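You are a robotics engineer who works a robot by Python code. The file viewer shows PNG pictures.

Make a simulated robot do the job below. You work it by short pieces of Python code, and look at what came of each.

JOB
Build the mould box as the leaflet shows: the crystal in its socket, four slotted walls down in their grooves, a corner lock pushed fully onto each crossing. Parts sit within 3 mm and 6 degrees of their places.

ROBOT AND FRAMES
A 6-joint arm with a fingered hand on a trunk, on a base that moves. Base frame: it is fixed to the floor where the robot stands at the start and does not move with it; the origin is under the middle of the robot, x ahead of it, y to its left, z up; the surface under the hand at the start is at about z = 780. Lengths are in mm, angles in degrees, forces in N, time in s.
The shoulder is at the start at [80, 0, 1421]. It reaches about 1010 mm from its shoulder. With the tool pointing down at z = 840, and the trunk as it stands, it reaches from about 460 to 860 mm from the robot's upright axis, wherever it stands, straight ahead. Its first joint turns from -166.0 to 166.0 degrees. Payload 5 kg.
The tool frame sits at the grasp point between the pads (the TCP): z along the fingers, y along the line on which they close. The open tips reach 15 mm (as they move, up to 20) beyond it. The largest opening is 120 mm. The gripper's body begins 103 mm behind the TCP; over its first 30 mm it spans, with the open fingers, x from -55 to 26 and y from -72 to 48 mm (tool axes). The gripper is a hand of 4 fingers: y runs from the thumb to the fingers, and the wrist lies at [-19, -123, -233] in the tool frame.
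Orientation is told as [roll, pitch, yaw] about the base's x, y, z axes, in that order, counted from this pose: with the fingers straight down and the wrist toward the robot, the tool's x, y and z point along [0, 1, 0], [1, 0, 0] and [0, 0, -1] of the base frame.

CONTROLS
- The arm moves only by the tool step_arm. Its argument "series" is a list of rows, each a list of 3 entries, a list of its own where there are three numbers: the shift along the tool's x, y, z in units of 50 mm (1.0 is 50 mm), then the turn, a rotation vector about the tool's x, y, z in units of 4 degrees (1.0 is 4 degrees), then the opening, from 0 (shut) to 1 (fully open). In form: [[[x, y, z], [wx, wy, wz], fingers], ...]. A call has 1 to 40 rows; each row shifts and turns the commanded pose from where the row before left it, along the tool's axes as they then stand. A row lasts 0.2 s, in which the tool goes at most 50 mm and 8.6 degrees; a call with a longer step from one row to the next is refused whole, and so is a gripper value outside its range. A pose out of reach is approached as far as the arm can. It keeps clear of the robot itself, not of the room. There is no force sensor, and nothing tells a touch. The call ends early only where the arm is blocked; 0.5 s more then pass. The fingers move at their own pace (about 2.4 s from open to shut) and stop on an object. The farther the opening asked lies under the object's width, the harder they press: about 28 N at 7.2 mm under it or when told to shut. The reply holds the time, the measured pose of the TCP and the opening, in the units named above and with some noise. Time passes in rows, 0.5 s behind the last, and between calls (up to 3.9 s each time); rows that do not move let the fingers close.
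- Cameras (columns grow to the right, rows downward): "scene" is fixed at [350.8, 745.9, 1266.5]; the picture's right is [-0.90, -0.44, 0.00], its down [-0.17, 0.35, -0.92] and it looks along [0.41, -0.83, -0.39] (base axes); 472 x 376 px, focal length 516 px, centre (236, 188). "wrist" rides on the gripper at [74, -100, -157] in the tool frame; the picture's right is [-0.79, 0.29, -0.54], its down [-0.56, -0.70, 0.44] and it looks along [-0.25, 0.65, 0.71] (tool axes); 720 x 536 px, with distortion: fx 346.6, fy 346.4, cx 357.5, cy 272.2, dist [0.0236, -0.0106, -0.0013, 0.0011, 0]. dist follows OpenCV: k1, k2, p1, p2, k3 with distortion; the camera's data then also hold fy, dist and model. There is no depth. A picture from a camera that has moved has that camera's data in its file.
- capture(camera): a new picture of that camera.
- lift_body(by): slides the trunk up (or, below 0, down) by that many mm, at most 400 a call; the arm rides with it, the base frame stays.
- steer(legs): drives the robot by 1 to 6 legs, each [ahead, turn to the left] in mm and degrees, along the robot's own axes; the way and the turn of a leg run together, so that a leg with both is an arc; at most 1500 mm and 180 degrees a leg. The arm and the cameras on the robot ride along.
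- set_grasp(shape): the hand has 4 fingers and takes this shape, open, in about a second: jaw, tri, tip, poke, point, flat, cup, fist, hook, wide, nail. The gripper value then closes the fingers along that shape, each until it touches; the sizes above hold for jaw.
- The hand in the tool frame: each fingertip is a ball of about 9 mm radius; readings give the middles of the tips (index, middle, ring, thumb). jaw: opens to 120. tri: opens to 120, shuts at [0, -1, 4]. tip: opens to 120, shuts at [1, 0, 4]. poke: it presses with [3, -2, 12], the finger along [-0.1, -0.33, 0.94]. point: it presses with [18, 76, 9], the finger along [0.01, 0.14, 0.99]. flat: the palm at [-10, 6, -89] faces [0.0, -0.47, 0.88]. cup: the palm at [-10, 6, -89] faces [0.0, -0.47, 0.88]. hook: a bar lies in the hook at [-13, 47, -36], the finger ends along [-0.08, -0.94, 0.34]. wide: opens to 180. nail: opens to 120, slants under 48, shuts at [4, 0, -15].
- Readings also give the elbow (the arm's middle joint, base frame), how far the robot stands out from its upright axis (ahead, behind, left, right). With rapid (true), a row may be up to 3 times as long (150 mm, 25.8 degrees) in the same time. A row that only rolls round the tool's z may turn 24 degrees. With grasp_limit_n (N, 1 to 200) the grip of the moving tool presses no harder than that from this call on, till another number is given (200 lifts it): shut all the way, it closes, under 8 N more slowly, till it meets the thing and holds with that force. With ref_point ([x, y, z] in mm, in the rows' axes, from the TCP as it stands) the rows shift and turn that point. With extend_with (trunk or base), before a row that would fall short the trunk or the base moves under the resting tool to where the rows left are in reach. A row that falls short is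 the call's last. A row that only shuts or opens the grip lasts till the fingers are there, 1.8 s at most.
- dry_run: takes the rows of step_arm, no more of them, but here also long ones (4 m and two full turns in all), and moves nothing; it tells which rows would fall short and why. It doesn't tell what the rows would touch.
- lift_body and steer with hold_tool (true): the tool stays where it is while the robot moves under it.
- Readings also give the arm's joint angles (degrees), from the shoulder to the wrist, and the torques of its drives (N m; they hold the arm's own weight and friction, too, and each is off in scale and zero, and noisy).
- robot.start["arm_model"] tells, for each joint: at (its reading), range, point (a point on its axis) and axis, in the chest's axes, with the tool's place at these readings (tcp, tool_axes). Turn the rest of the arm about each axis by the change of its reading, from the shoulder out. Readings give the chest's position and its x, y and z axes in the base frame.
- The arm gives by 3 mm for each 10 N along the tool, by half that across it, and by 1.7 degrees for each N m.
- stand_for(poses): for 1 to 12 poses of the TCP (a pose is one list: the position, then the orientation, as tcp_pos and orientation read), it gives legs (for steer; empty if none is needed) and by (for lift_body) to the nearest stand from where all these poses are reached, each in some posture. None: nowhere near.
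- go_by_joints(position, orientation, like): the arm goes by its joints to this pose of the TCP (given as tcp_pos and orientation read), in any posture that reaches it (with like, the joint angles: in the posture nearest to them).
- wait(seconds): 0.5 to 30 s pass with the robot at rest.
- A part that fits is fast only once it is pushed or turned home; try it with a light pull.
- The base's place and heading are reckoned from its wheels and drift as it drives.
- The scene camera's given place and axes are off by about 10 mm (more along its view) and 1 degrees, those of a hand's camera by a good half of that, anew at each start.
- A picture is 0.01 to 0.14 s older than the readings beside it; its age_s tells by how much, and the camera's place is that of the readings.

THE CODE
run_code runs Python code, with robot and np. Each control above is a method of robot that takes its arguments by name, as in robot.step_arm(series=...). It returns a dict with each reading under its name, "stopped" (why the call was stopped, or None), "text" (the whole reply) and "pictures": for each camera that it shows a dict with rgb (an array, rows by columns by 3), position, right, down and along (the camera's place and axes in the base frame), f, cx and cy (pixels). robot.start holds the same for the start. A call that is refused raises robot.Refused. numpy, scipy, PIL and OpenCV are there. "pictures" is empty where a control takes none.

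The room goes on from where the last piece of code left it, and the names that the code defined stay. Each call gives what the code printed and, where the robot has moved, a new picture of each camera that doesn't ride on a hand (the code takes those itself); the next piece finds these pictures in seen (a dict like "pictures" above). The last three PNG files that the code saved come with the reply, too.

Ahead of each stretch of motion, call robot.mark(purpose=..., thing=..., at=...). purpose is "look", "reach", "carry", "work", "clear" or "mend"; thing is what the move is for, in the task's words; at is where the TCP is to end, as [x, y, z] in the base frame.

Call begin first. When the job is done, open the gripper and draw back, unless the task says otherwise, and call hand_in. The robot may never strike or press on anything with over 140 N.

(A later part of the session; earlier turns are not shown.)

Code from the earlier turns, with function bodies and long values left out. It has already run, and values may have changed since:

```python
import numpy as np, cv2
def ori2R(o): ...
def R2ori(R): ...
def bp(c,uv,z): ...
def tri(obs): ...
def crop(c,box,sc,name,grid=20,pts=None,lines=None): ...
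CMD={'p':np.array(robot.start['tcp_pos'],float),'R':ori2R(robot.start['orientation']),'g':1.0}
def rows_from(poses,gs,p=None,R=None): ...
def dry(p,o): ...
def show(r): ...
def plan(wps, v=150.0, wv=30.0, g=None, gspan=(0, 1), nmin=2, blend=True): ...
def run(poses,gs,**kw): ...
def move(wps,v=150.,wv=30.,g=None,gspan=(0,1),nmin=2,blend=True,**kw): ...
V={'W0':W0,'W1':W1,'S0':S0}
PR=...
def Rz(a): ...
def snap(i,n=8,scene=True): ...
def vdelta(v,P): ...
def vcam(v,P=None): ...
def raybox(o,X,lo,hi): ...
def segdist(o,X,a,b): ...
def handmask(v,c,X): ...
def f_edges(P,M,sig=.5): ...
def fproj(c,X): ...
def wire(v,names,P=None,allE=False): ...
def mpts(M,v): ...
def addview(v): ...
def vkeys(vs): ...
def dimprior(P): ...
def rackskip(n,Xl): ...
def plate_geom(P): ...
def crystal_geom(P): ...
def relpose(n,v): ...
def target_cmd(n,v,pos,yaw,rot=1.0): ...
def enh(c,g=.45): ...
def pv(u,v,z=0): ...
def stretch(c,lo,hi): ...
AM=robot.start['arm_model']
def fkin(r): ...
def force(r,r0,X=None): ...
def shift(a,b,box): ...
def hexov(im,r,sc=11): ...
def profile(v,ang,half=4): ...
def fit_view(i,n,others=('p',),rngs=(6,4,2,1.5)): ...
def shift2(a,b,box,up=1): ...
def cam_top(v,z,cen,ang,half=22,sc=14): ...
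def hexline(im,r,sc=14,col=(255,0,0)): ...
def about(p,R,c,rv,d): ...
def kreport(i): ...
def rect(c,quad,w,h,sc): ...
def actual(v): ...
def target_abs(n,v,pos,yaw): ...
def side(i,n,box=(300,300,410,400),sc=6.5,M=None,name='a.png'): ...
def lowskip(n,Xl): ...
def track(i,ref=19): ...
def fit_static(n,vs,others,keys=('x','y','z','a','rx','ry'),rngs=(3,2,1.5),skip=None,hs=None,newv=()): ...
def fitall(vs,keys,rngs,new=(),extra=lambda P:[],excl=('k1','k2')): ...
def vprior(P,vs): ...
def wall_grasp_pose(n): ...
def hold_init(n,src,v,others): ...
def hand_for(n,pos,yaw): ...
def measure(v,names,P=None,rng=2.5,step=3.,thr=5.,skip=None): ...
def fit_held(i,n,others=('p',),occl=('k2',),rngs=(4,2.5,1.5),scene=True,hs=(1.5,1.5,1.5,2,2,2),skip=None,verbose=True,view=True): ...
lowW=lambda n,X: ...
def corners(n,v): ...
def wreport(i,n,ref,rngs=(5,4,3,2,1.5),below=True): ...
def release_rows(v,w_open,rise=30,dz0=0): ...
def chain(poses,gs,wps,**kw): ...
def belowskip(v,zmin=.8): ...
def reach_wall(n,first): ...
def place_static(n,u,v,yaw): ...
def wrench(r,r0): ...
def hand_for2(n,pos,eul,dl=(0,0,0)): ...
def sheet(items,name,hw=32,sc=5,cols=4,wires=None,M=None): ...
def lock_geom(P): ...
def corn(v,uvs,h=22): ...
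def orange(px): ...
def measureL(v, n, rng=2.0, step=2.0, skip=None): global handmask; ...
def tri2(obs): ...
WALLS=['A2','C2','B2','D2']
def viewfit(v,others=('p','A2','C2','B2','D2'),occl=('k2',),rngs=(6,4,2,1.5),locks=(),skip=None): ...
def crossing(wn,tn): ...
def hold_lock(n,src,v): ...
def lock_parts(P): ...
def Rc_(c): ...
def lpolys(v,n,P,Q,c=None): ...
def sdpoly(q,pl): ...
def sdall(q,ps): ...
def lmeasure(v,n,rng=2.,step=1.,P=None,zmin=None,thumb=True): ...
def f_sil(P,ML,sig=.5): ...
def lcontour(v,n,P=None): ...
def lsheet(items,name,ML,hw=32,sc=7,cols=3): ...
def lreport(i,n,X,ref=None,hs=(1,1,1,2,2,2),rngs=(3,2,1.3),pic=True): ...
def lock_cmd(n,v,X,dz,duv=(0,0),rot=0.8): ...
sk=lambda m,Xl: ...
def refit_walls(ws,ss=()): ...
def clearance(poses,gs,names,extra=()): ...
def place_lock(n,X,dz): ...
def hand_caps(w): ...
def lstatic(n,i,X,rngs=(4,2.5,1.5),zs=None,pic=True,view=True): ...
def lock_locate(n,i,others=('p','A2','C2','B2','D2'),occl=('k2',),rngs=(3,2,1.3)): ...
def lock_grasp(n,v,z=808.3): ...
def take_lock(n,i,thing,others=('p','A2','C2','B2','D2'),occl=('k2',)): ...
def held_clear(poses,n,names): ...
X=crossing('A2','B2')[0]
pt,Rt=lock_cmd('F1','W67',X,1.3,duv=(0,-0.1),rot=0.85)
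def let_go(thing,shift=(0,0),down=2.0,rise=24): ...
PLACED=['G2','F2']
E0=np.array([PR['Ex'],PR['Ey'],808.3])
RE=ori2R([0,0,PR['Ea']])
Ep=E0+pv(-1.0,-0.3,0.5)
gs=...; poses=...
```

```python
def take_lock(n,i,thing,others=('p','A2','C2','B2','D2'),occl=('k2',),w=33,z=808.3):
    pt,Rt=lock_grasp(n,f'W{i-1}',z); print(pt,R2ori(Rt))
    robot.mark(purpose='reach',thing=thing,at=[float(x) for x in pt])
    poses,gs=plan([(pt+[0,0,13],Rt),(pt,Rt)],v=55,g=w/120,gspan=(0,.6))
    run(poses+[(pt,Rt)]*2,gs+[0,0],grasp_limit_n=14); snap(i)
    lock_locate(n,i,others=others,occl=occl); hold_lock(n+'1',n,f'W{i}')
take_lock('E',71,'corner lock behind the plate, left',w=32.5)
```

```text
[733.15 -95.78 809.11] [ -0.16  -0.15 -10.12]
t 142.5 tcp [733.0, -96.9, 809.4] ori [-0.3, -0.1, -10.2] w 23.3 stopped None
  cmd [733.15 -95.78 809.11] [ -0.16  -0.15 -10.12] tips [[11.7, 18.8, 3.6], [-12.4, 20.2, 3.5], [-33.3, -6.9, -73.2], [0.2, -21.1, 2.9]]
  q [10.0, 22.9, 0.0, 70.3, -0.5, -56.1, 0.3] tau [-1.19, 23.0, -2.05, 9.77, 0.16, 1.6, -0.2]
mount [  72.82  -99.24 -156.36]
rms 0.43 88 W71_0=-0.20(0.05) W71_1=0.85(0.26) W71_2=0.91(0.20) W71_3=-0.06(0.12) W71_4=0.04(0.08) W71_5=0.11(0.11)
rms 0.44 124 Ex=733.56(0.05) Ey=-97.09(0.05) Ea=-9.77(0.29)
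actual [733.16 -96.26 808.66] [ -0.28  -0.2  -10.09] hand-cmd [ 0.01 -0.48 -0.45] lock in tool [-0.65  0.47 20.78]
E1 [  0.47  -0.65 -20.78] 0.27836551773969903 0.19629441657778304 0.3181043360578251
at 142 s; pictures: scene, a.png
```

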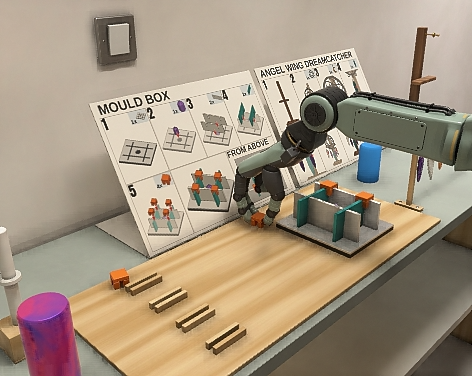

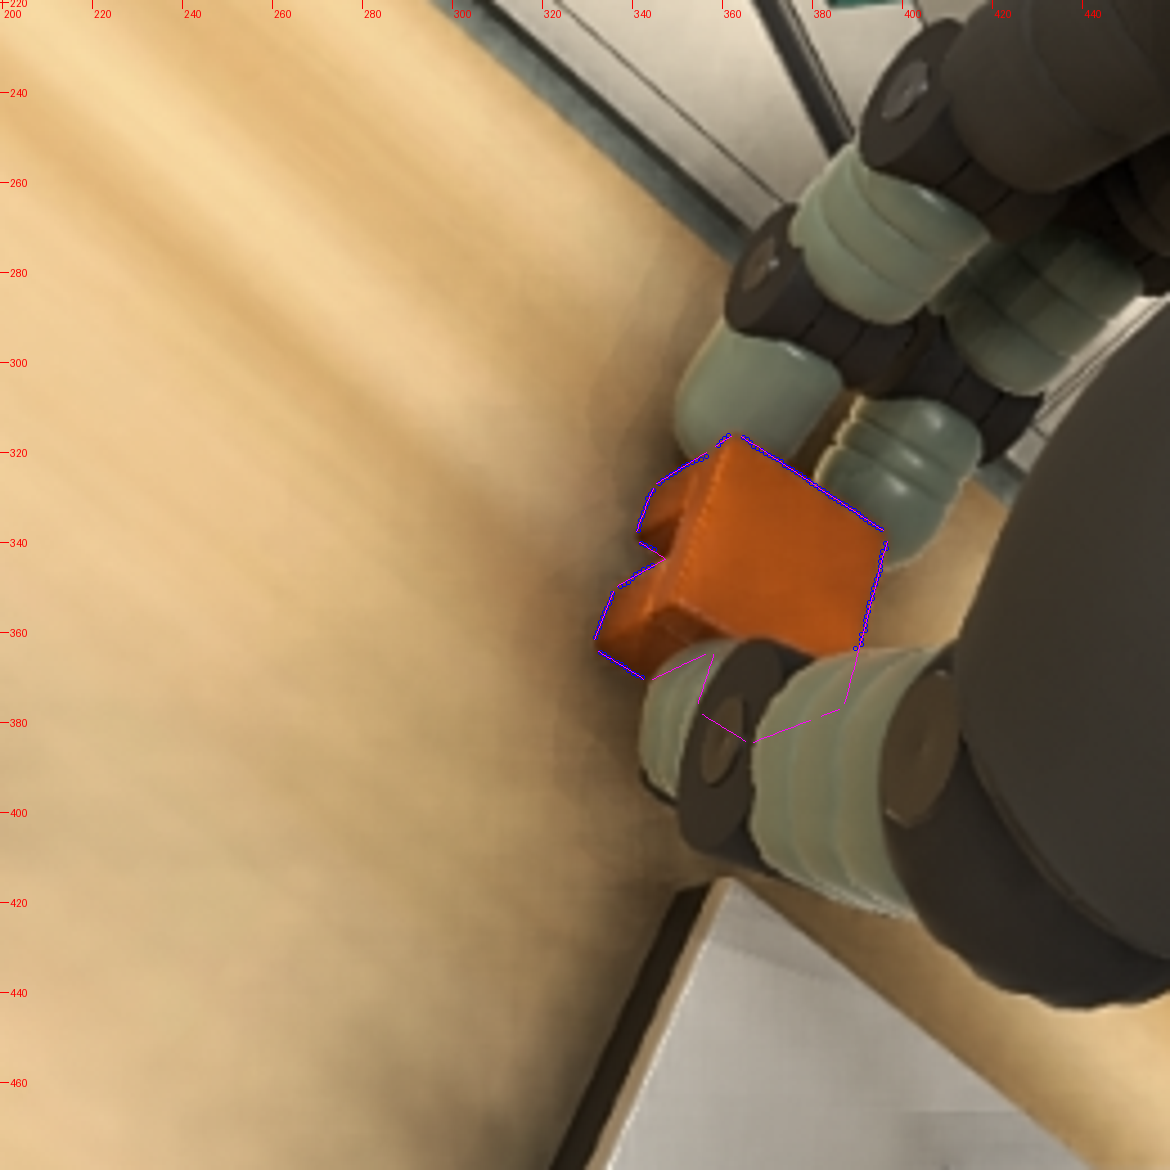

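```python
X=crossing('C2','B2')[0]
pt,Rt=hand_for('E1',(X[0],X[1],X[2]+3.2),0); pt=pt-pv(0.8,0.0,0); print(pt,R2ori(Rt))
p0=CMD['p'].copy(); R=CMD['R']
poses,gs=plan([(p0+[0,0,36],R),(p0+pv(-9,-6,74),[0,0,-13]),(pt+pv(36,26,14),[0,0,-16.5]),(pt+pv(4,3,8),Rt),(pt,Rt)],v=110,wv=35)
print([float(c[0]) for c in clearance(poses,[23/120]*len(poses),WALLS+PLACED)],held_clear(poses,'E1',WALLS+PLACED))
robot.mark(purpose='carry',thing='corner lock to the far left crossing',at=[float(x) for x in pt])
run(poses,gs); snap(72); d,e=lreport(72,'E1',X)
M=refit_walls(['W69','W72']); X=crossing('C2','B2')[0]
d,e=lreport(72,'E1',X)
```

```text
[ 641.94 -123.75  881.17] [ -0.28  -0.2  -18.53]
[26.2, 32.6, 36.8, 41.2, 34.6, 26.6, 22.6, 18.0, 10.4] [49.8, 49.8, 47.6, 40.7, 29.3, 20.5, 15.9, 11.5, 3.2]
t 144.7 tcp [643.5, -124.4, 881.3] ori [-0.2, -0.3, -18.8] w 23.3 stopped None
  cmd [ 641.94 -123.75  881.17] [ -0.28  -0.2  -18.53] tips [[11.7, 18.8, 3.6], [-12.4, 20.2, 3.5], [-32.4, -5.0, -77.4], [0.2, -21.1, 2.9]]
  q [13.2, 11.6, 0.0, 99.1, -3.7, -73.7, 5.4] tau [-1.49, 17.92, -1.71, 9.23, 0.0, 1.49, -0.21]
mount [  72.21  -99.47 -158.18]
rms 0.67 318 W72_0=0.24(0.04) W72_1=0.80(0.07) W72_2=-1.13(0.10) W72_3=0.26(0.05) W72_4=0.13(0.05) W72_5=0.01(0.05)
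rms 0.61 473 E1x=0.09(0.25) E1y=-0.63(0.15) E1z=-20.33(0.30) E1a=-0.32(0.40) E1rx=-0.69(0.56) E1ry=0.75(0.77) W72_0=0.23(0.05) W72_1=0.80(0.07) W72_2=-1.12(0.10) W72_3=0.27(0.06) W72_4=0.12(0.06) W72_5=0.01(0.05)
W72p 93 0.15 | W72A2 32 0.08 | W72C2 76 0.19 | W72B2 41 0.15 | W72D2 71 0.33 || W72E1 119 0.09 | S72E1 29 0.16
lock - crossing [0.06 0.01 2.56] tilt/yaw [-0.64  0.72 -0.86]  hand-cmd (plate) [ 1.3  -0.13 -1.08]
W69p 288 0.08 | W69A2 80 0.13 | W69C2 156 0.12 | W69B2 99 0.04 | W69D2 128 0.20 | W72p 93 0.11 | W72A2 31 0.11 | W72C2 76 0.18 | W72B2 41 0.09 | W72D2 70 0.33
A2 [ -0.01 -33.34  -3.89] [ 0.    0.25 90.24]
C2 [ 0.23 32.99 -3.8 ] [ 0.08 -0.05 90.23]
B2 [41.82  0.12 -4.06] [ 0.24  0.23 -0.01]
D2 [-42.03  -0.57  -4.02] [-0.44  0.47  0.05]
('A2', 'D2') [-41.51 -33.25  55.99]
('A2', 'B2') [ 42.06 -32.91  55.86]
('C2', 'B2') [42.07 33.11 55.89]
('C2', 'D2') [-41.58  32.77  56.01]
rms 0.61 317 W72_0=0.44(0.04) W72_1=0.95(0.07) W72_2=-1.08(0.09) W72_3=0.20(0.05) W72_4=0.24(0.05) W72_5=0.01(0.05)
rms 0.58 471 E1x=0.01(0.24) E1y=-0.61(0.15) E1z=-20.24(0.30) E1a=-0.41(0.39) E1rx=-0.79(0.55) E1ry=0.86(0.76) W72_0=0.44(0.05) W72_1=0.95(0.07) W72_2=-1.08(0.10) W72_3=0.21(0.06) W72_4=0.24(0.06) W72_5=0.01(0.05)
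W72p 93 0.11 | W72A2 31 0.09 | W72C2 76 0.17 | W72B2 41 0.08 | W72D2 70 0.32 || W72E1 119 0.10 | S72E1 29 0.18
lock - crossing [-0.06  0.07  2.69] tilt/yaw [-0.83  0.91 -0.96]  hand-cmd (plate) [ 1.46  0.08 -1.04]
at 145 s; pictures: scene, c.png
```

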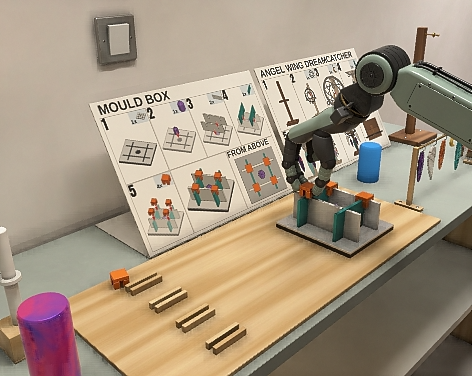

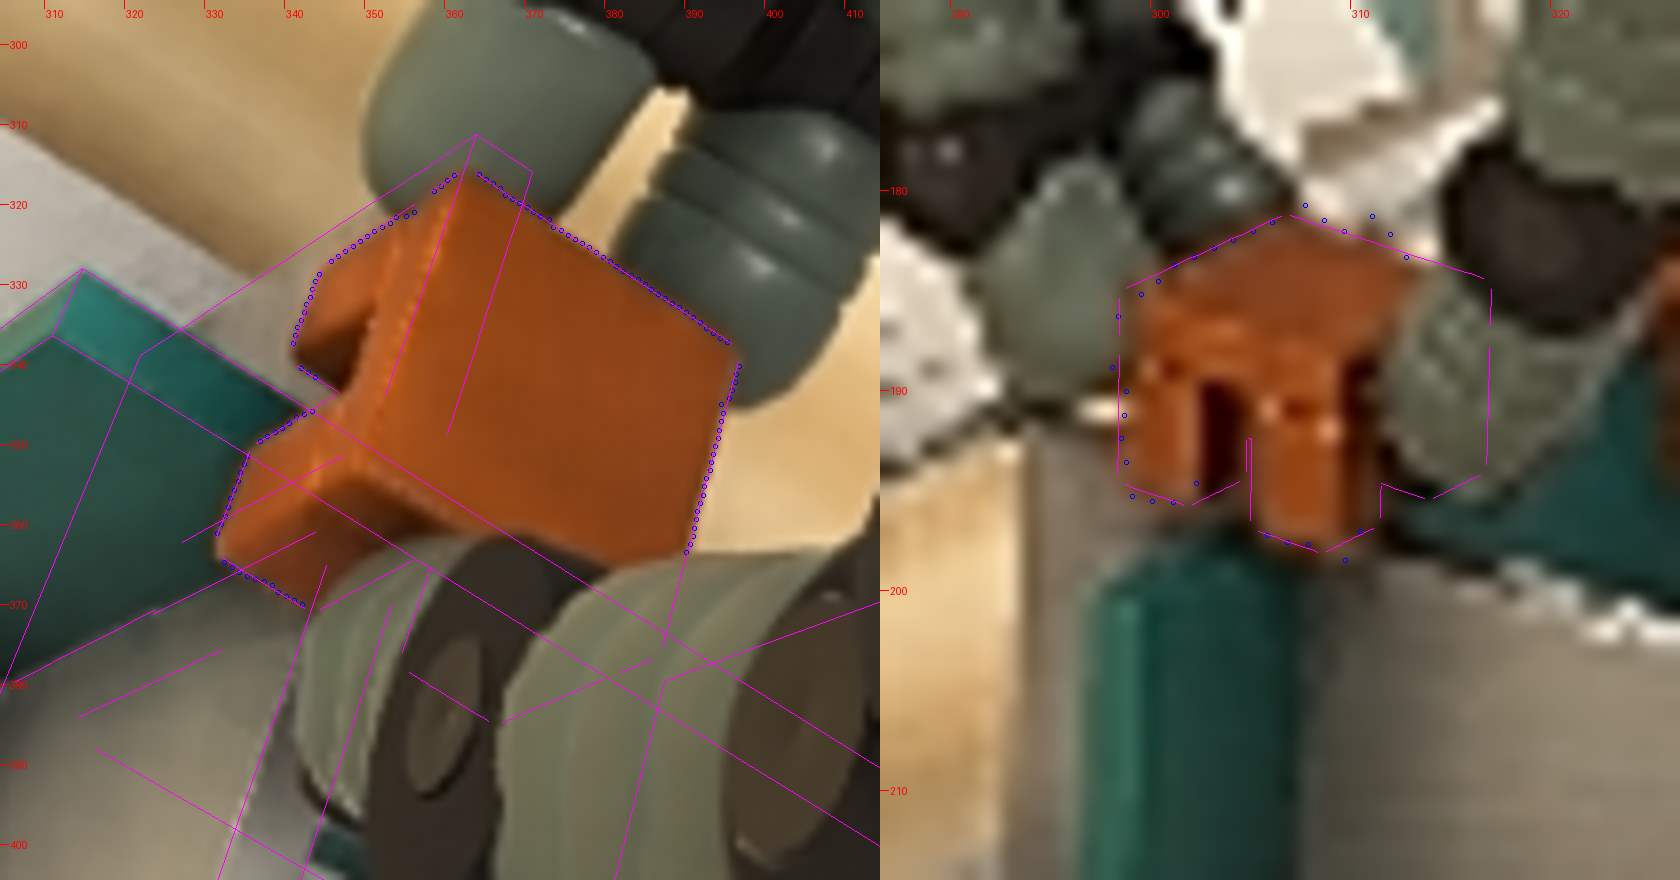

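```python
pt,Rt=lock_cmd('E1','W72',X,2.0,rot=0.6); print(pt-CMD['p'],R2ori(Rt))
robot.mark(purpose='carry',thing='corner lock onto the far left crossing',at=[float(x) for x in pt+[0,0,-5.5]])
r=run([(pt+[0,0,z],Rt) for z in (0,-1.3,-2.7,-4.1,-5.5)],[0]*5)
snap(73); d,e=lreport(73,'E1',X,'W72')
```

```text
[-0.23 -0.21 -0.7 ] [  0.22  -0.75 -17.96]
t 146.1 tcp [641.8, -123.2, 874.8] ori [0.2, -0.5, -18.3] w 23.3 stopped None
  cmd [ 641.71 -123.96  874.96] [  0.22  -0.75 -17.96] tips [[11.7, 18.8, 3.6], [-12.4, 20.2, 3.5], [-32.4, -5.0, -77.4], [0.2, -21.1, 2.9]]
  q [13.4, 11.1, 0.0, 98.6, -3.0, -72.3, 4.8] tau [-1.3, 17.13, -2.07, 9.24, 0.03, 1.65, -0.03]
mount [  72.29  -99.56 -157.52]
rms 0.62 300 W73_0=1.76(0.04) W73_1=-0.48(0.06) W73_2=0.33(0.09) W73_3=0.10(0.05) W73_4=0.24(0.05) W73_5=0.00(0.05)
rms 0.57 450 E1x=0.03(0.27) E1y=-0.63(0.15) E1z=-20.33(0.29) E1a=-0.39(0.40) E1rx=-0.69(0.54) E1ry=1.07(0.88) W73_0=1.76(0.05) W73_1=-0.48(0.07) W73_2=0.32(0.10) W73_3=0.10(0.06) W73_4=0.24(0.06) W73_5=0.01(0.05)
W73p 90 0.10 | W73A2 27 0.11 | W73C2 64 0.16 | W73B2 42 0.06 | W73D2 71 0.35 || W73E1 115 0.09 | S73E1 29 0.22
lock - crossing [-0.22  0.13 -3.19] tilt/yaw [-0.39  0.88 -0.39]  hand-cmd (plate) [ 1.34  0.31 -0.63]
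force [-1.01 -0.32  1.19]
at 146 s; pictures: scene, c.png
```

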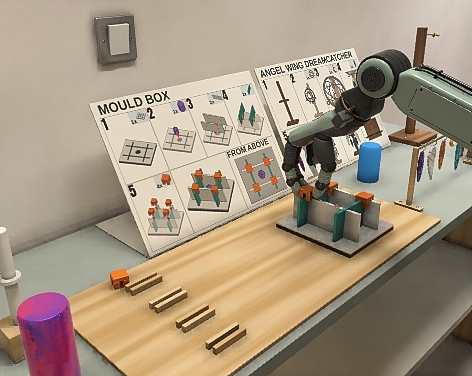

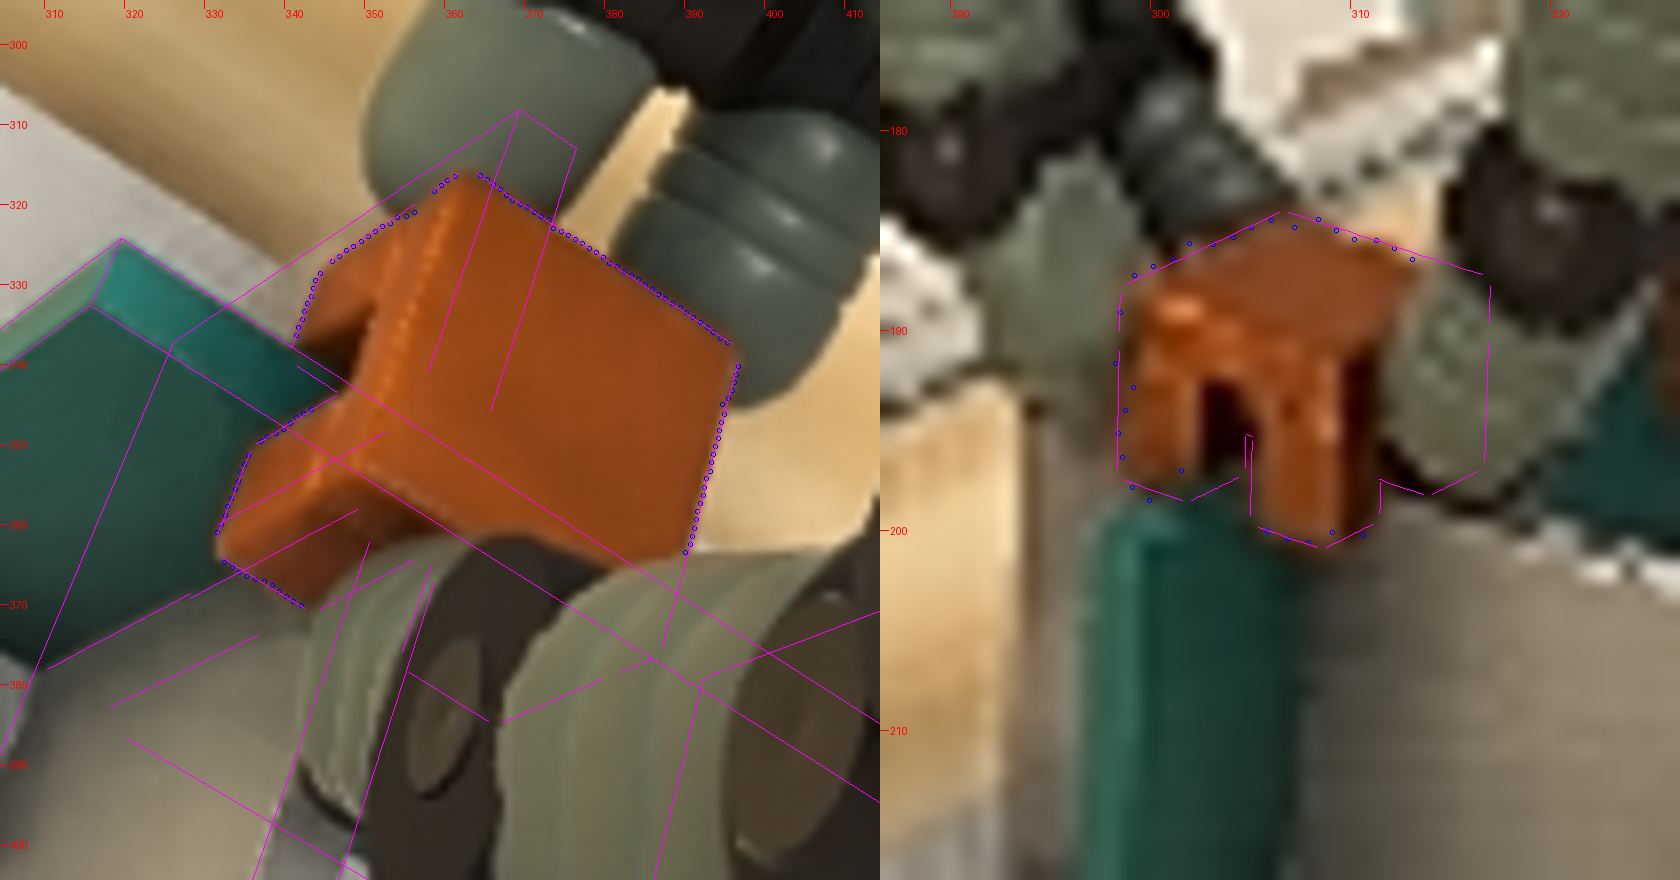

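```python
r=let_go('corner lock on the far left crossing',shift=(0.2,0),down=2.5)
place_lock('E2',X,-14); PLACED=['G2','F2','E2']
snap(74); d,e=lstatic('E2',74,X,zs=(-7,-10,-14))
print(r['text'])
print({k:(np.round(v,1).tolist() if k!='tool_axes' else v) for k,v in AM.items()})
```

```text
t 148.4 tcp [641.7, -124.5, 897.8] ori [0.2, -0.5, -18.3] w 36.4 stopped None
  cmd [ 641.9  -124.03  896.46] [  0.22  -0.75 -17.96] tips [[11.9, 26.9, 5.2], [-10.9, 26.4, 4.2], [-32.9, -8.1, -66.1], [0.2, -29.3, 4.3]]
  q [13.5, 11.9, 0.0, 101.3, -2.9, -75.9, 4.6] tau [-2.16, 17.37, -2.15, 8.81, -0.11, 1.69, -0.12]
mount [  72.35  -98.74 -156.52]
rms 0.54 322 W74_0=1.26(0.05) W74_1=1.36(0.07) W74_2=0.10(0.11) W74_3=0.12(0.05) W74_4=0.21(0.05) W74_5=0.03(0.05)
E2 lock - crossing [  0.11  -0.12 -14.08] tilt/yaw [-0.36  0.09 -0.02] W74 104 0.10 | S74 28 0.13
t: 148.4
tcp_pos: [641.7, -124.5, 897.8]
orientation: [0.2, -0.5, -18.3]
gripper_width: 36.4
shape: tri
fingertips: [[11.9, 26.9, 5.2], [-10.9, 26.4, 4.2], [-32.9, -8.1, -66.1], [0.2, -29.3, 4.3]]
joint angles: [13.5, 11.9, 0.0, 101.3, -2.9, -75.9, 4.6]
joint torques: [-2.16, 17.37, -2.15, 8.81, -0.11, 1.69, -0.12]
elbow: [197.0, -27.9, 1031.8]
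joints allow a turn about the tool's z of: [100.0, -160.0]
trunk travel left (down, up): [-700.0, 140.0]
robot x, y, heading: [0.8, 2.4, -0.4]
stands out: [711.0, 296.0, 338.0, 338.0]
chest position: [0.0, 0.4, 1420.7]
chest axes: [[1.0, 0.0, -0.0001], [0.0, 1.0, 0.0001], [0.0001, -0.0001, 1.0]]
Traceback (most recent call last):
  File "code121", line 5, in <module>
    print({k:(np.round(v,1).tolist() if k!='tool_axes' else v) for k,v in AM.items()})
              ~~~~~~~~^^^^^
numpy._core._exceptions._UFuncOutputCastingError: Cannot cast ufunc 'multiply' output from dtype('float64') to dtype('bool') with casting rule 'same_kind'
at 148 s; pictures: scene, c.png
```

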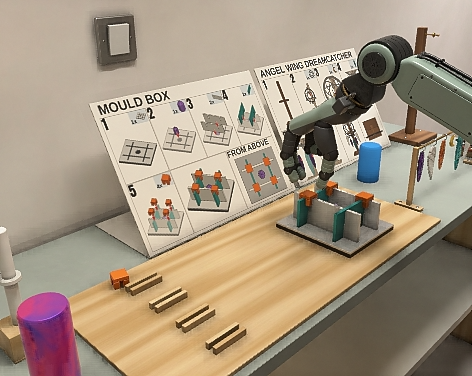

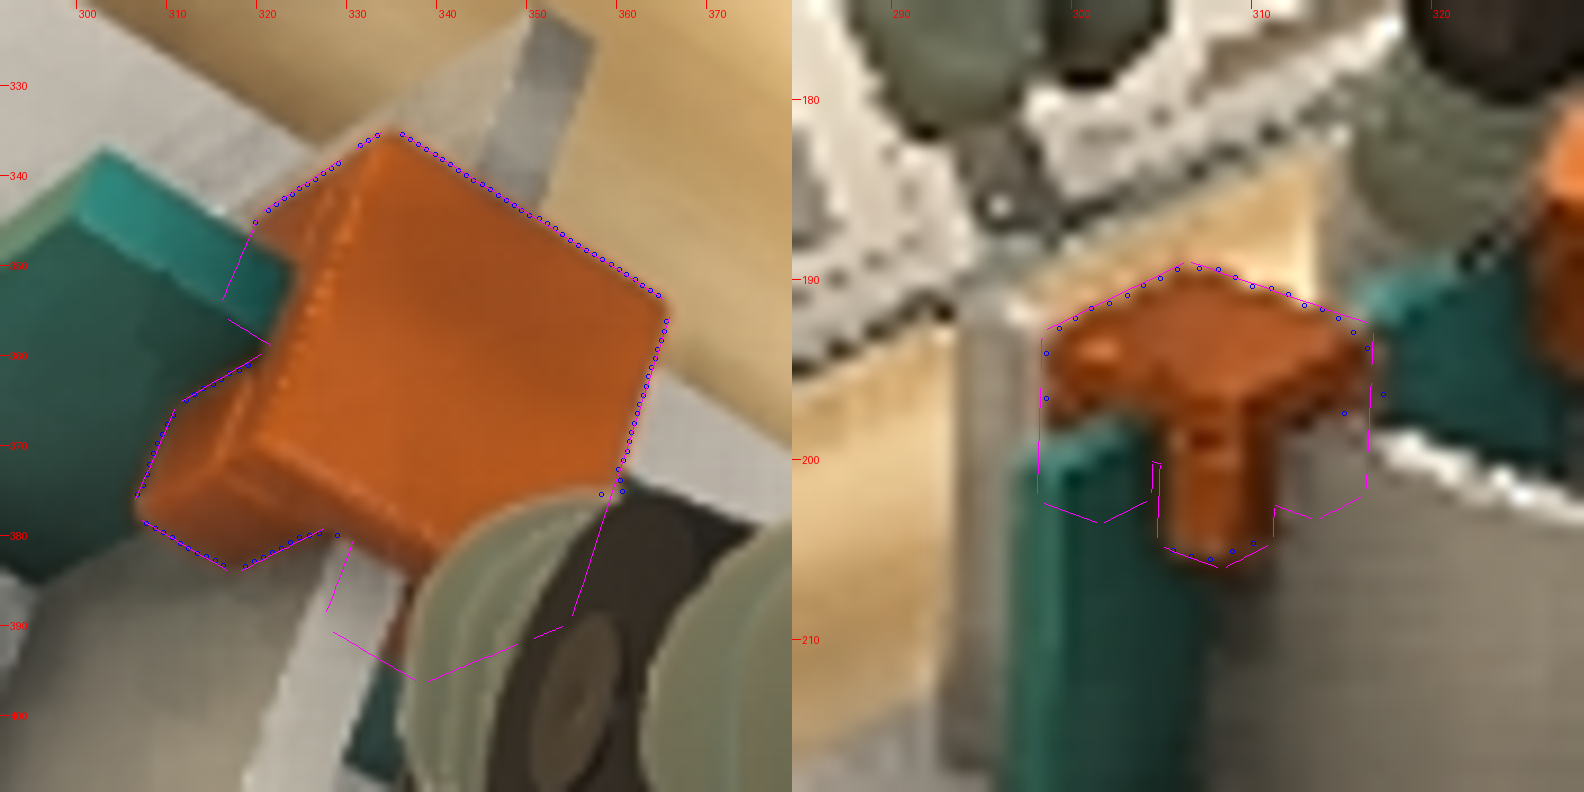

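```python
print(AM)
RJ=[0,0,PR['Ja']]
for dz in (120,140,150,160,180,200):
    print(dz,'J:',dry([PR['Jx'],PR['Jy'],806+dz],RJ).split('\n')[0][:150])
for dz in (50,80,100,150,180):
    print(dz,'X:',dry([563,-99,890+dz],[0,0,-18.2]).split('\n')[0][:200])
for p in ((700,-30,895),(750,40,880),(800,110,865),(830,160,850)):
    print(p,dry(p,[0,0,-28]).split('\n')[0][:100],'|',dry(np.array(p)+[0,0,170],[0,0,-28]).split('\n')[0][:100])
```

```text
{'at': [-40.14, 33.84, 0.0, 98.12, -23.27, -101.07, 29.25], 'range': [[-164.0, 164.0], [-66.0, 124.0], [0.0, 0.0], [2.0, 147.0], [-164.0, 164.0], [-115.0, 115.0], [-172.0, 172.0]], 'point': [[79.9, -0.2, 105.1], [79.9, -0.2, 0.1], [131.9, 43.7, -101.4], [277.8, 166.8, -316.5], [359.4, 235.6, -272.5], [490.8, 346.4, -117.9], [532.9, 346.4, -173.9]], 'axis': [[0.0001, 0.0001, -1.0], [0.6447, -0.7644, 0.0], [0.0, 0.0, 0.0], [0.6447, -0.7644, 0.0], [0.5684, 0.4793, 0.6687], [0.3903, -0.8726, 0.2937], [0.6017, 0.0004, -0.7987]], 'slides': [False, False, False, False, False, False, False], 'tcp': [613.7, 365.9, -350.9], 'tool_axes': [[-0.0001, 1.0, 0.0004], [1.0, 0.0001, -0.0001], [-0.0001, 0.0004, -1.0]]}
120 J: would fall short: row 1 (row 1: the arm is stretched; short by 6.0 mm and 0.0 degrees; the last pose is in reach with the trunk moved by -50.0 mm; wit
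140 J: every row is in reach
150 J: every row is in reach
160 J: every row is in reach
180 J: every row is in reach
200 J: every row is in reach
50 X: every row is in reach
80 X: every row is in reach
100 X: every row is in reach
150 X: every row is in reach
180 X: every row is in reach
(700, -30, 895) every row is in reach | every row is in reach
(750, 40, 880) every row is in reach | every row is in reach
(800, 110, 865) every row is in reach | every row is in reach
(830, 160, 850) every row is in reach | every row is in reach
at 148 s; pictures: scene
```

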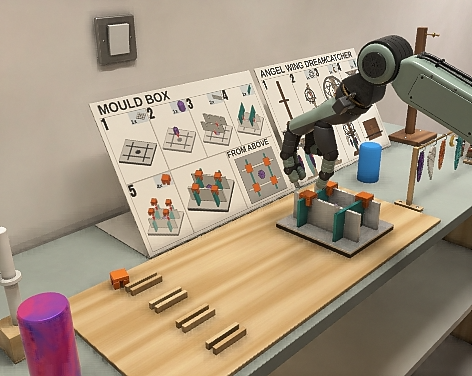

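```python
crop(V['W41'],(270,200,410,340),8,'a.png',grid=10)
crop(V['W47'],(340,130,460,250),9,'b.png',grid=10)
crop(V['S74'],(100,255,180,315),14,'c.png',grid=10)
```

```text
at 148 s; pictures: a.png, b.png, c.png
```

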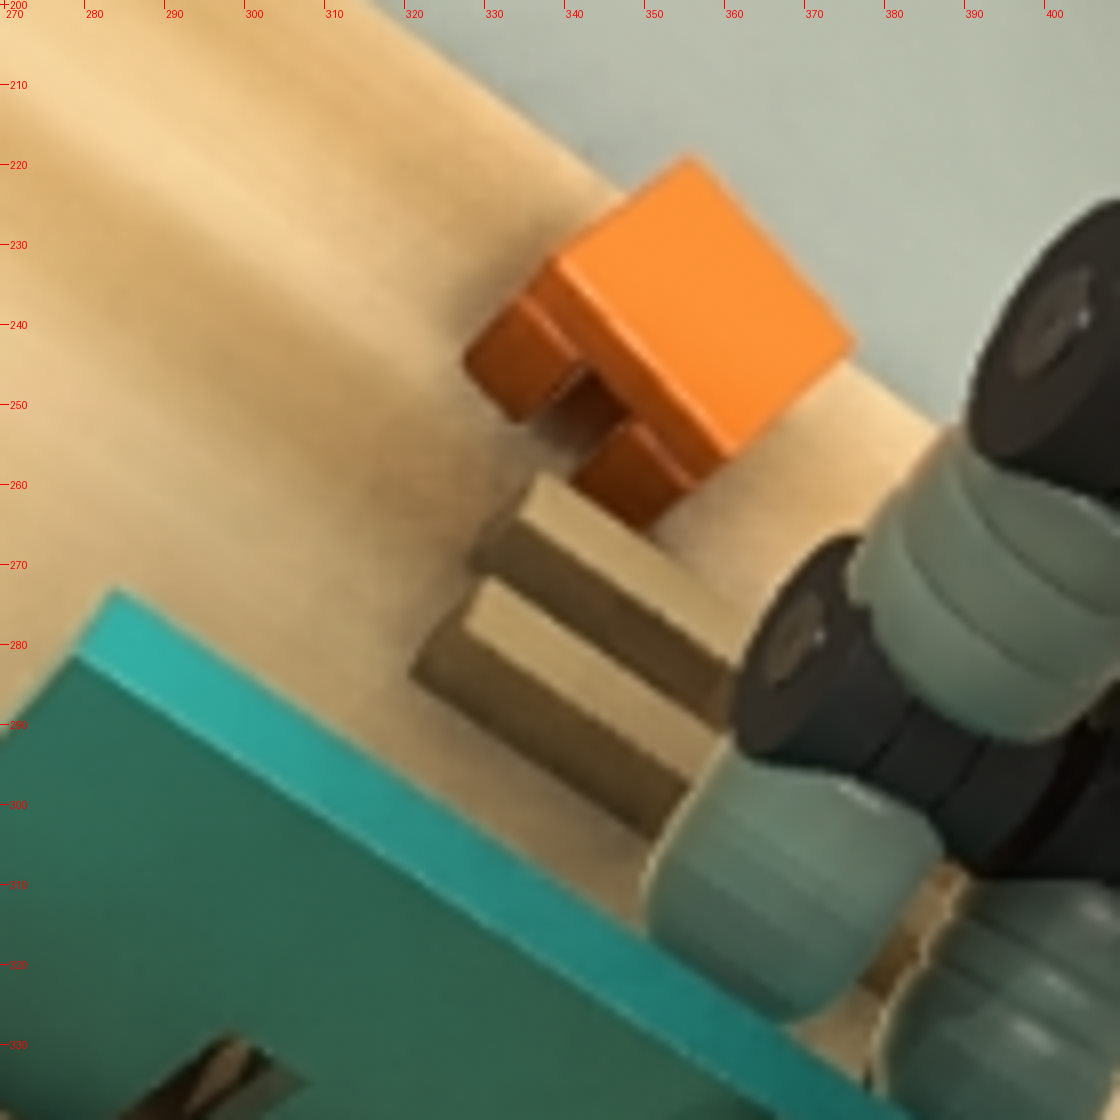

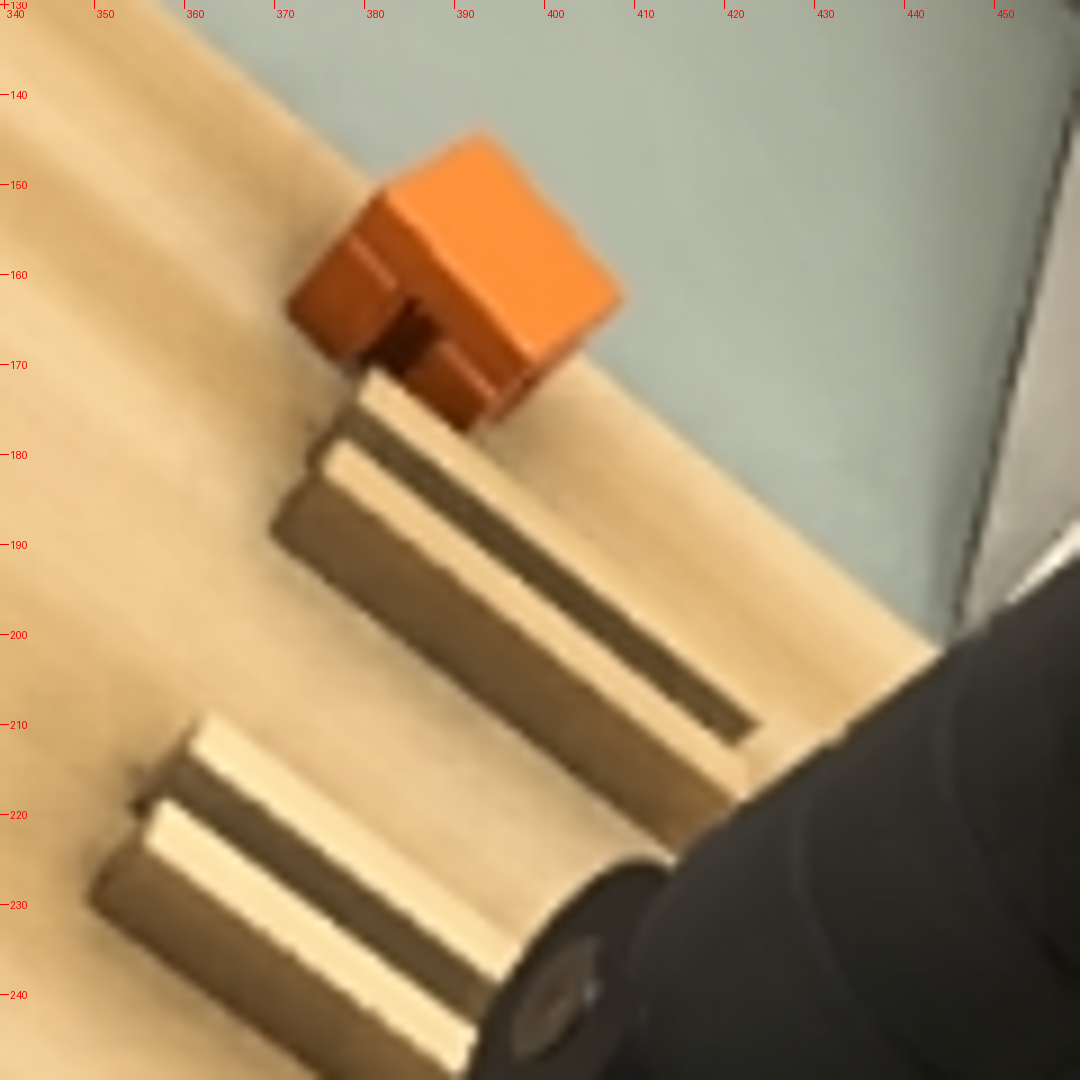

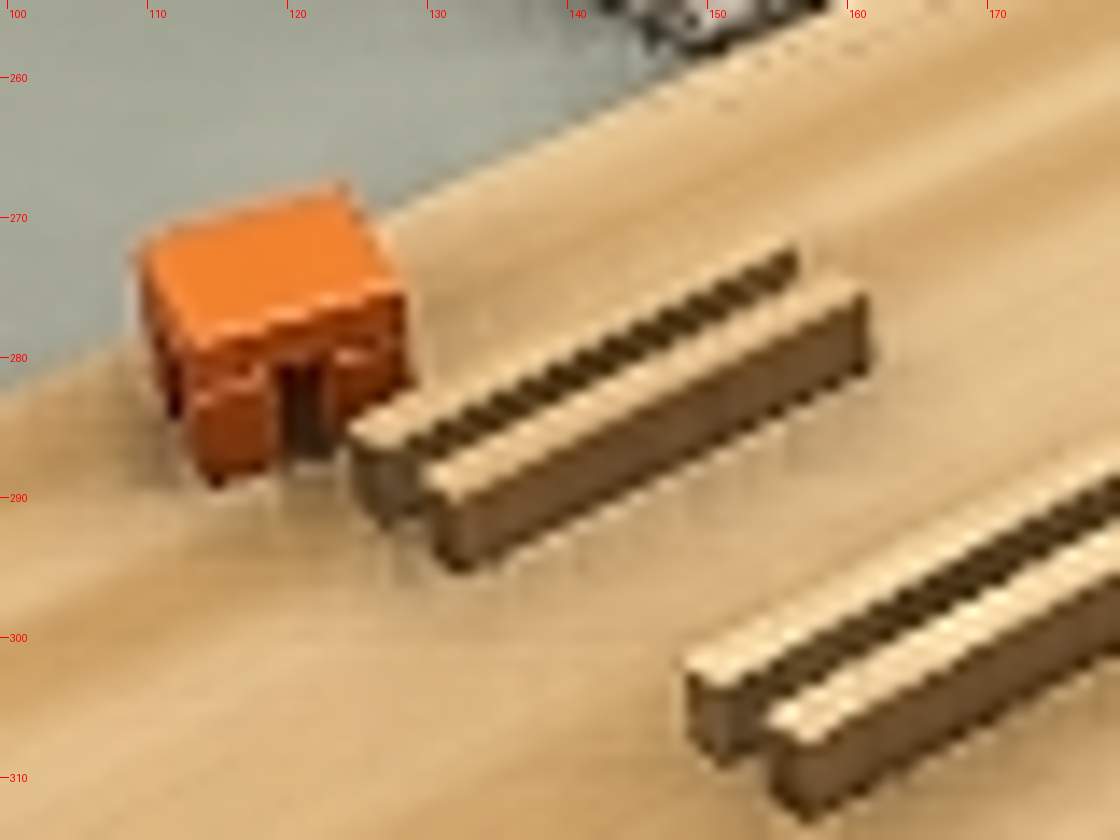

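```python
c1,c2,c3=vcam('W41',PR),vcam('W47',PR),vcam('S74',PR)
J0=np.array([PR['Jx'],PR['Jy'],PR['z0']]); RJm=ori2R([0,0,PR['Ja']])
for nm,a,b,c in (('far bar top far-left',(337.3,258.2),(381.3,170),(124,285.3)),('far bar top near-left',(333.7,264.3),(378.6,174.2),(126.8,287)),('near bar top far-left',(330.6,271),(377.3,178),(129.2,288.7)),('near bar top near-left',(326.8,277.7),(374.7,182),(131.8,290.3)),('near bar foot',(320.4,284),(369.3,188.8),(132.4,295.7))):
    P,e=tri([(c1,a),(c2,b),(c3,c)]); print(nm,'h',P[2]-PR['z0'],'plate',Rz(PR['pa']).T@(P-[PR['px'],PR['py'],0])*[1,1,0],'lock-tool xy',(RJm.T@(P-J0))[:2],np.round(e,1))
for dz in (160,180,200,220,250): print(dz,dry([PR['Jx'],PR['Jy'],806+dz],[0,0,PR['Ja']+90]).split('\n')[0][:120])
```

```text
far bar top far-left h 11.383955636628912 plate [120.17 407.4    0.  ] lock-tool xy [ -1.52 -23.81] [0.4 0.6 0.3]
far bar top near-left h 11.381516728388192 plate [112.5  407.64   0.  ] lock-tool xy [ -3.61 -31.19] [0.4 0.3 0.2]
near bar top far-left h 11.210216729239619 plate [105.88 407.35   0.  ] lock-tool xy [ -5.88 -37.41] [0.1 0.1 0.1]
near bar top near-left h 11.578904772208148 plate [ 98.19 407.73   0.  ] lock-tool xy [ -7.83 -44.86] [0.3 0.4 0.2]
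near bar foot h 1.188572595896062 plate [ 98.37 407.43   0.  ] lock-tool xy [ -8.07 -44.6 ] [0.1 0.1 0.1]
160 would fall short: row 1 (row 1: the arm is stretched; short by 6.0 mm and 1.0 degrees; the last pose is in reach with th
180 every row is in reach
200 every row is in reach
220 every row is in reach
250 every row is in reach
at 148 s; pictures: scene
```

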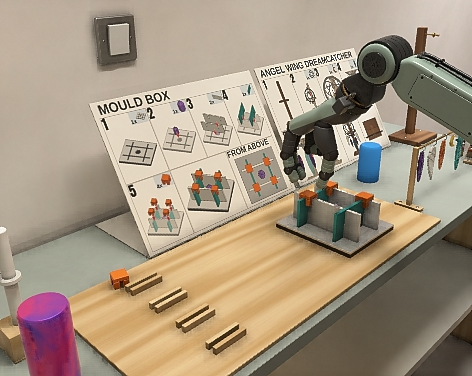

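```python
PR['Ja']+=90; RJ=ori2R([0,0,PR['Ja']]); Jp=np.array([PR['Jx'],PR['Jy'],808.3])
def dry_path(ps,dz):
    return robot.dry_run(series=rows_from([(np.array(p,float)+[0,0,dz],ori2R(o)) for p,o in ps],[CMD['g']]*len(ps)))['text'].split('\n')[0][:260]
for dz in (190,200,210):
    print(dz,dry_path([(CMD['p'],R2ori(CMD['R'])),((750,40,885),[0,0,20]),(Jp+[0,0,40],[0,0,PR['Ja']]),(Jp-[0,0,2],[0,0,PR['Ja']]),((750,60,880),[0,0,20]),((580,-70,895),[0,0,-15]),((563,-99,872),[0,0,-18]),((542,-162,895),[0,0,-18])],dz))
cs=vcam('S74',PR)
for uv in ((152.5,258.5),):
    P=np.ravel(bp(cs,uv,782)); print(P,Rz(PR['pa']).T@(P-[PR['px'],PR['py'],0]))
```

```text
190 every row is in reach
200 every row is in reach
210 would fall short: row 8 (row 8: joint 5 at its end (1 is at the shoulder); short by 12.0 mm and 0.0 degrees; the last pose is in reach with the trunk moved by 50.0 mm; with extend_with the robot looks for a place from which the rows are in reach)
[858.11  96.36 782.  ] [177.12 310.37 782.  ]
at 148 s; pictures: scene
```

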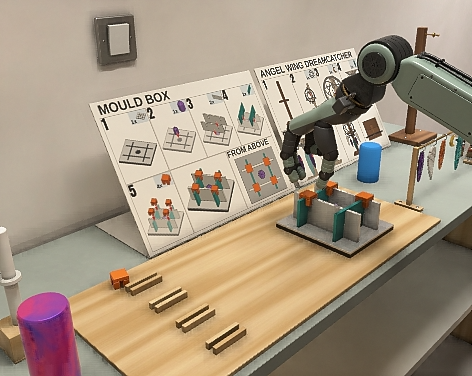

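```python
robot.mark(purpose='reach',thing='last corner lock, behind the far rack',at=[float(x) for x in Jp])
mid=np.array([742.,28,892])
move([(mid,[0,0,17])],v=170,wv=38,g=38/120)
r=robot.lift_body(by=-197,hold_tool=True); show(r); print(r['text'])
```

```text
t 150.4 tcp [742.2, 28.3, 892.6] ori [0.1, 0.0, 17.0] w 37.8 stopped None
  cmd [742.  28. 892.] [ 0.  0. 17.] tips [[10.7, 27.0, 4.7], [-10.9, 27.4, 4.9], [-32.9, -8.1, -66.1], [0.2, -29.3, 4.3]]
  q [2.7, 26.1, 0.0, 79.4, 12.5, -70.7, -20.1] tau [-0.97, 23.34, -2.01, 9.68, 0.66, 1.59, -0.18]
t 153.8 tcp [742.4, 28.7, 893.4] ori [0.2, -0.1, 16.9] w 37.8 stopped None
  cmd [742.  28. 892.] [ 0.  0. 17.] tips [[10.7, 27.0, 4.7], [-10.9, 27.4, 4.9], [-32.9, -8.1, -66.1], [0.2, -29.3, 4.3]]
  q [2.8, 37.1, 0.0, 95.9, 11.9, -97.6, -14.2] tau [-0.47, 25.91, -2.11, 7.52, 0.46, 1.66, -0.16]
t: 153.8
tcp_pos: [742.4, 28.7, 893.4]
orientation: [0.2, -0.1, 16.9]
gripper_width: 37.8
shape: tri
fingertips: [[10.7, 27.0, 4.7], [-10.9, 27.4, 4.9], [-32.9, -8.1, -66.1], [0.2, -29.3, 4.3]]
joint angles: [2.8, 37.1, 0.0, 95.9, 11.9, -97.6, -14.2]
joint torques: [-0.47, 25.91, -2.11, 7.52, 0.46, 1.66, -0.16]
elbow: [354.4, -12.9, 923.7]
trunk travel left (down, up): [-503.0, 337.0]
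robot x, y, heading: [0.8, 2.4, -0.4]
stands out: [820.0, 296.0, 338.0, 338.0]
chest position: [-0.2, -0.0, 1223.2]
chest axes: [[1.0, 0.0, -0.0002], [0.0, 1.0, 0.0], [0.0002, 0.0, 1.0]]
at 154 s; pictures: scene
```

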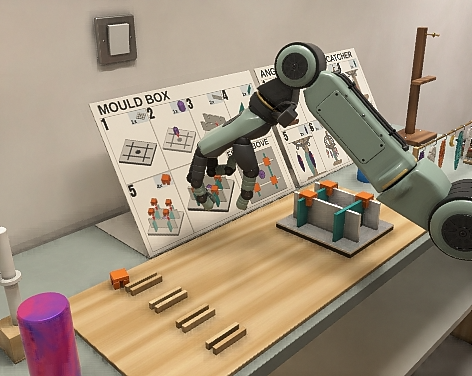

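```python
Jq=Jp+pv(-0.8,0,0.5)
move([(Jq+np.array([-16,-24,48]),[0,0,PR['Ja']-5]),(Jq+[0,0,26],RJ)],v=160,wv=38,g=38/120)
snap(75); crop(V['W75'],(0,0,720,536),2,'b.png')
lock_locate('J',75,others=('b',),occl=())
```

```text
t 155.9 tcp [853.8, 193.0, 836.8] ori [0.0, -0.1, 54.4] w 37.8 stopped None
  cmd [853.79 193.9  834.8 ] [ 0.    0.   54.24] tips [[10.7, 27.0, 4.7], [-10.9, 27.4, 4.9], [-32.9, -8.1, -66.1], [0.2, -29.3, 4.3]]
  q [-6.4, 63.0, 0.0, 32.7, 28.2, -71.2, -51.3] tau [-0.63, 33.53, -2.11, 9.59, 1.37, 0.89, -0.14]
mount [  72.91 -100.26 -154.98]
rms 0.24 155 W75_0=0.19(0.82) W75_1=0.78(0.94) W75_2=0.75(0.96) W75_3=0.05(0.13) W75_4=0.04(0.10) W75_5=-0.06(0.09)
rms 0.41 128 Jx=854.71(0.06) Jy=194.52(0.05) Ja=53.88(0.29)
actual [853.57 192.75 834.33] [ 0.1  -0.1  54.29] hand-cmd [-0.22 -1.15 -0.47] lock in tool [ 0.02  2.02 46.45]
at 156 s; pictures: scene, b.png, a.png
```

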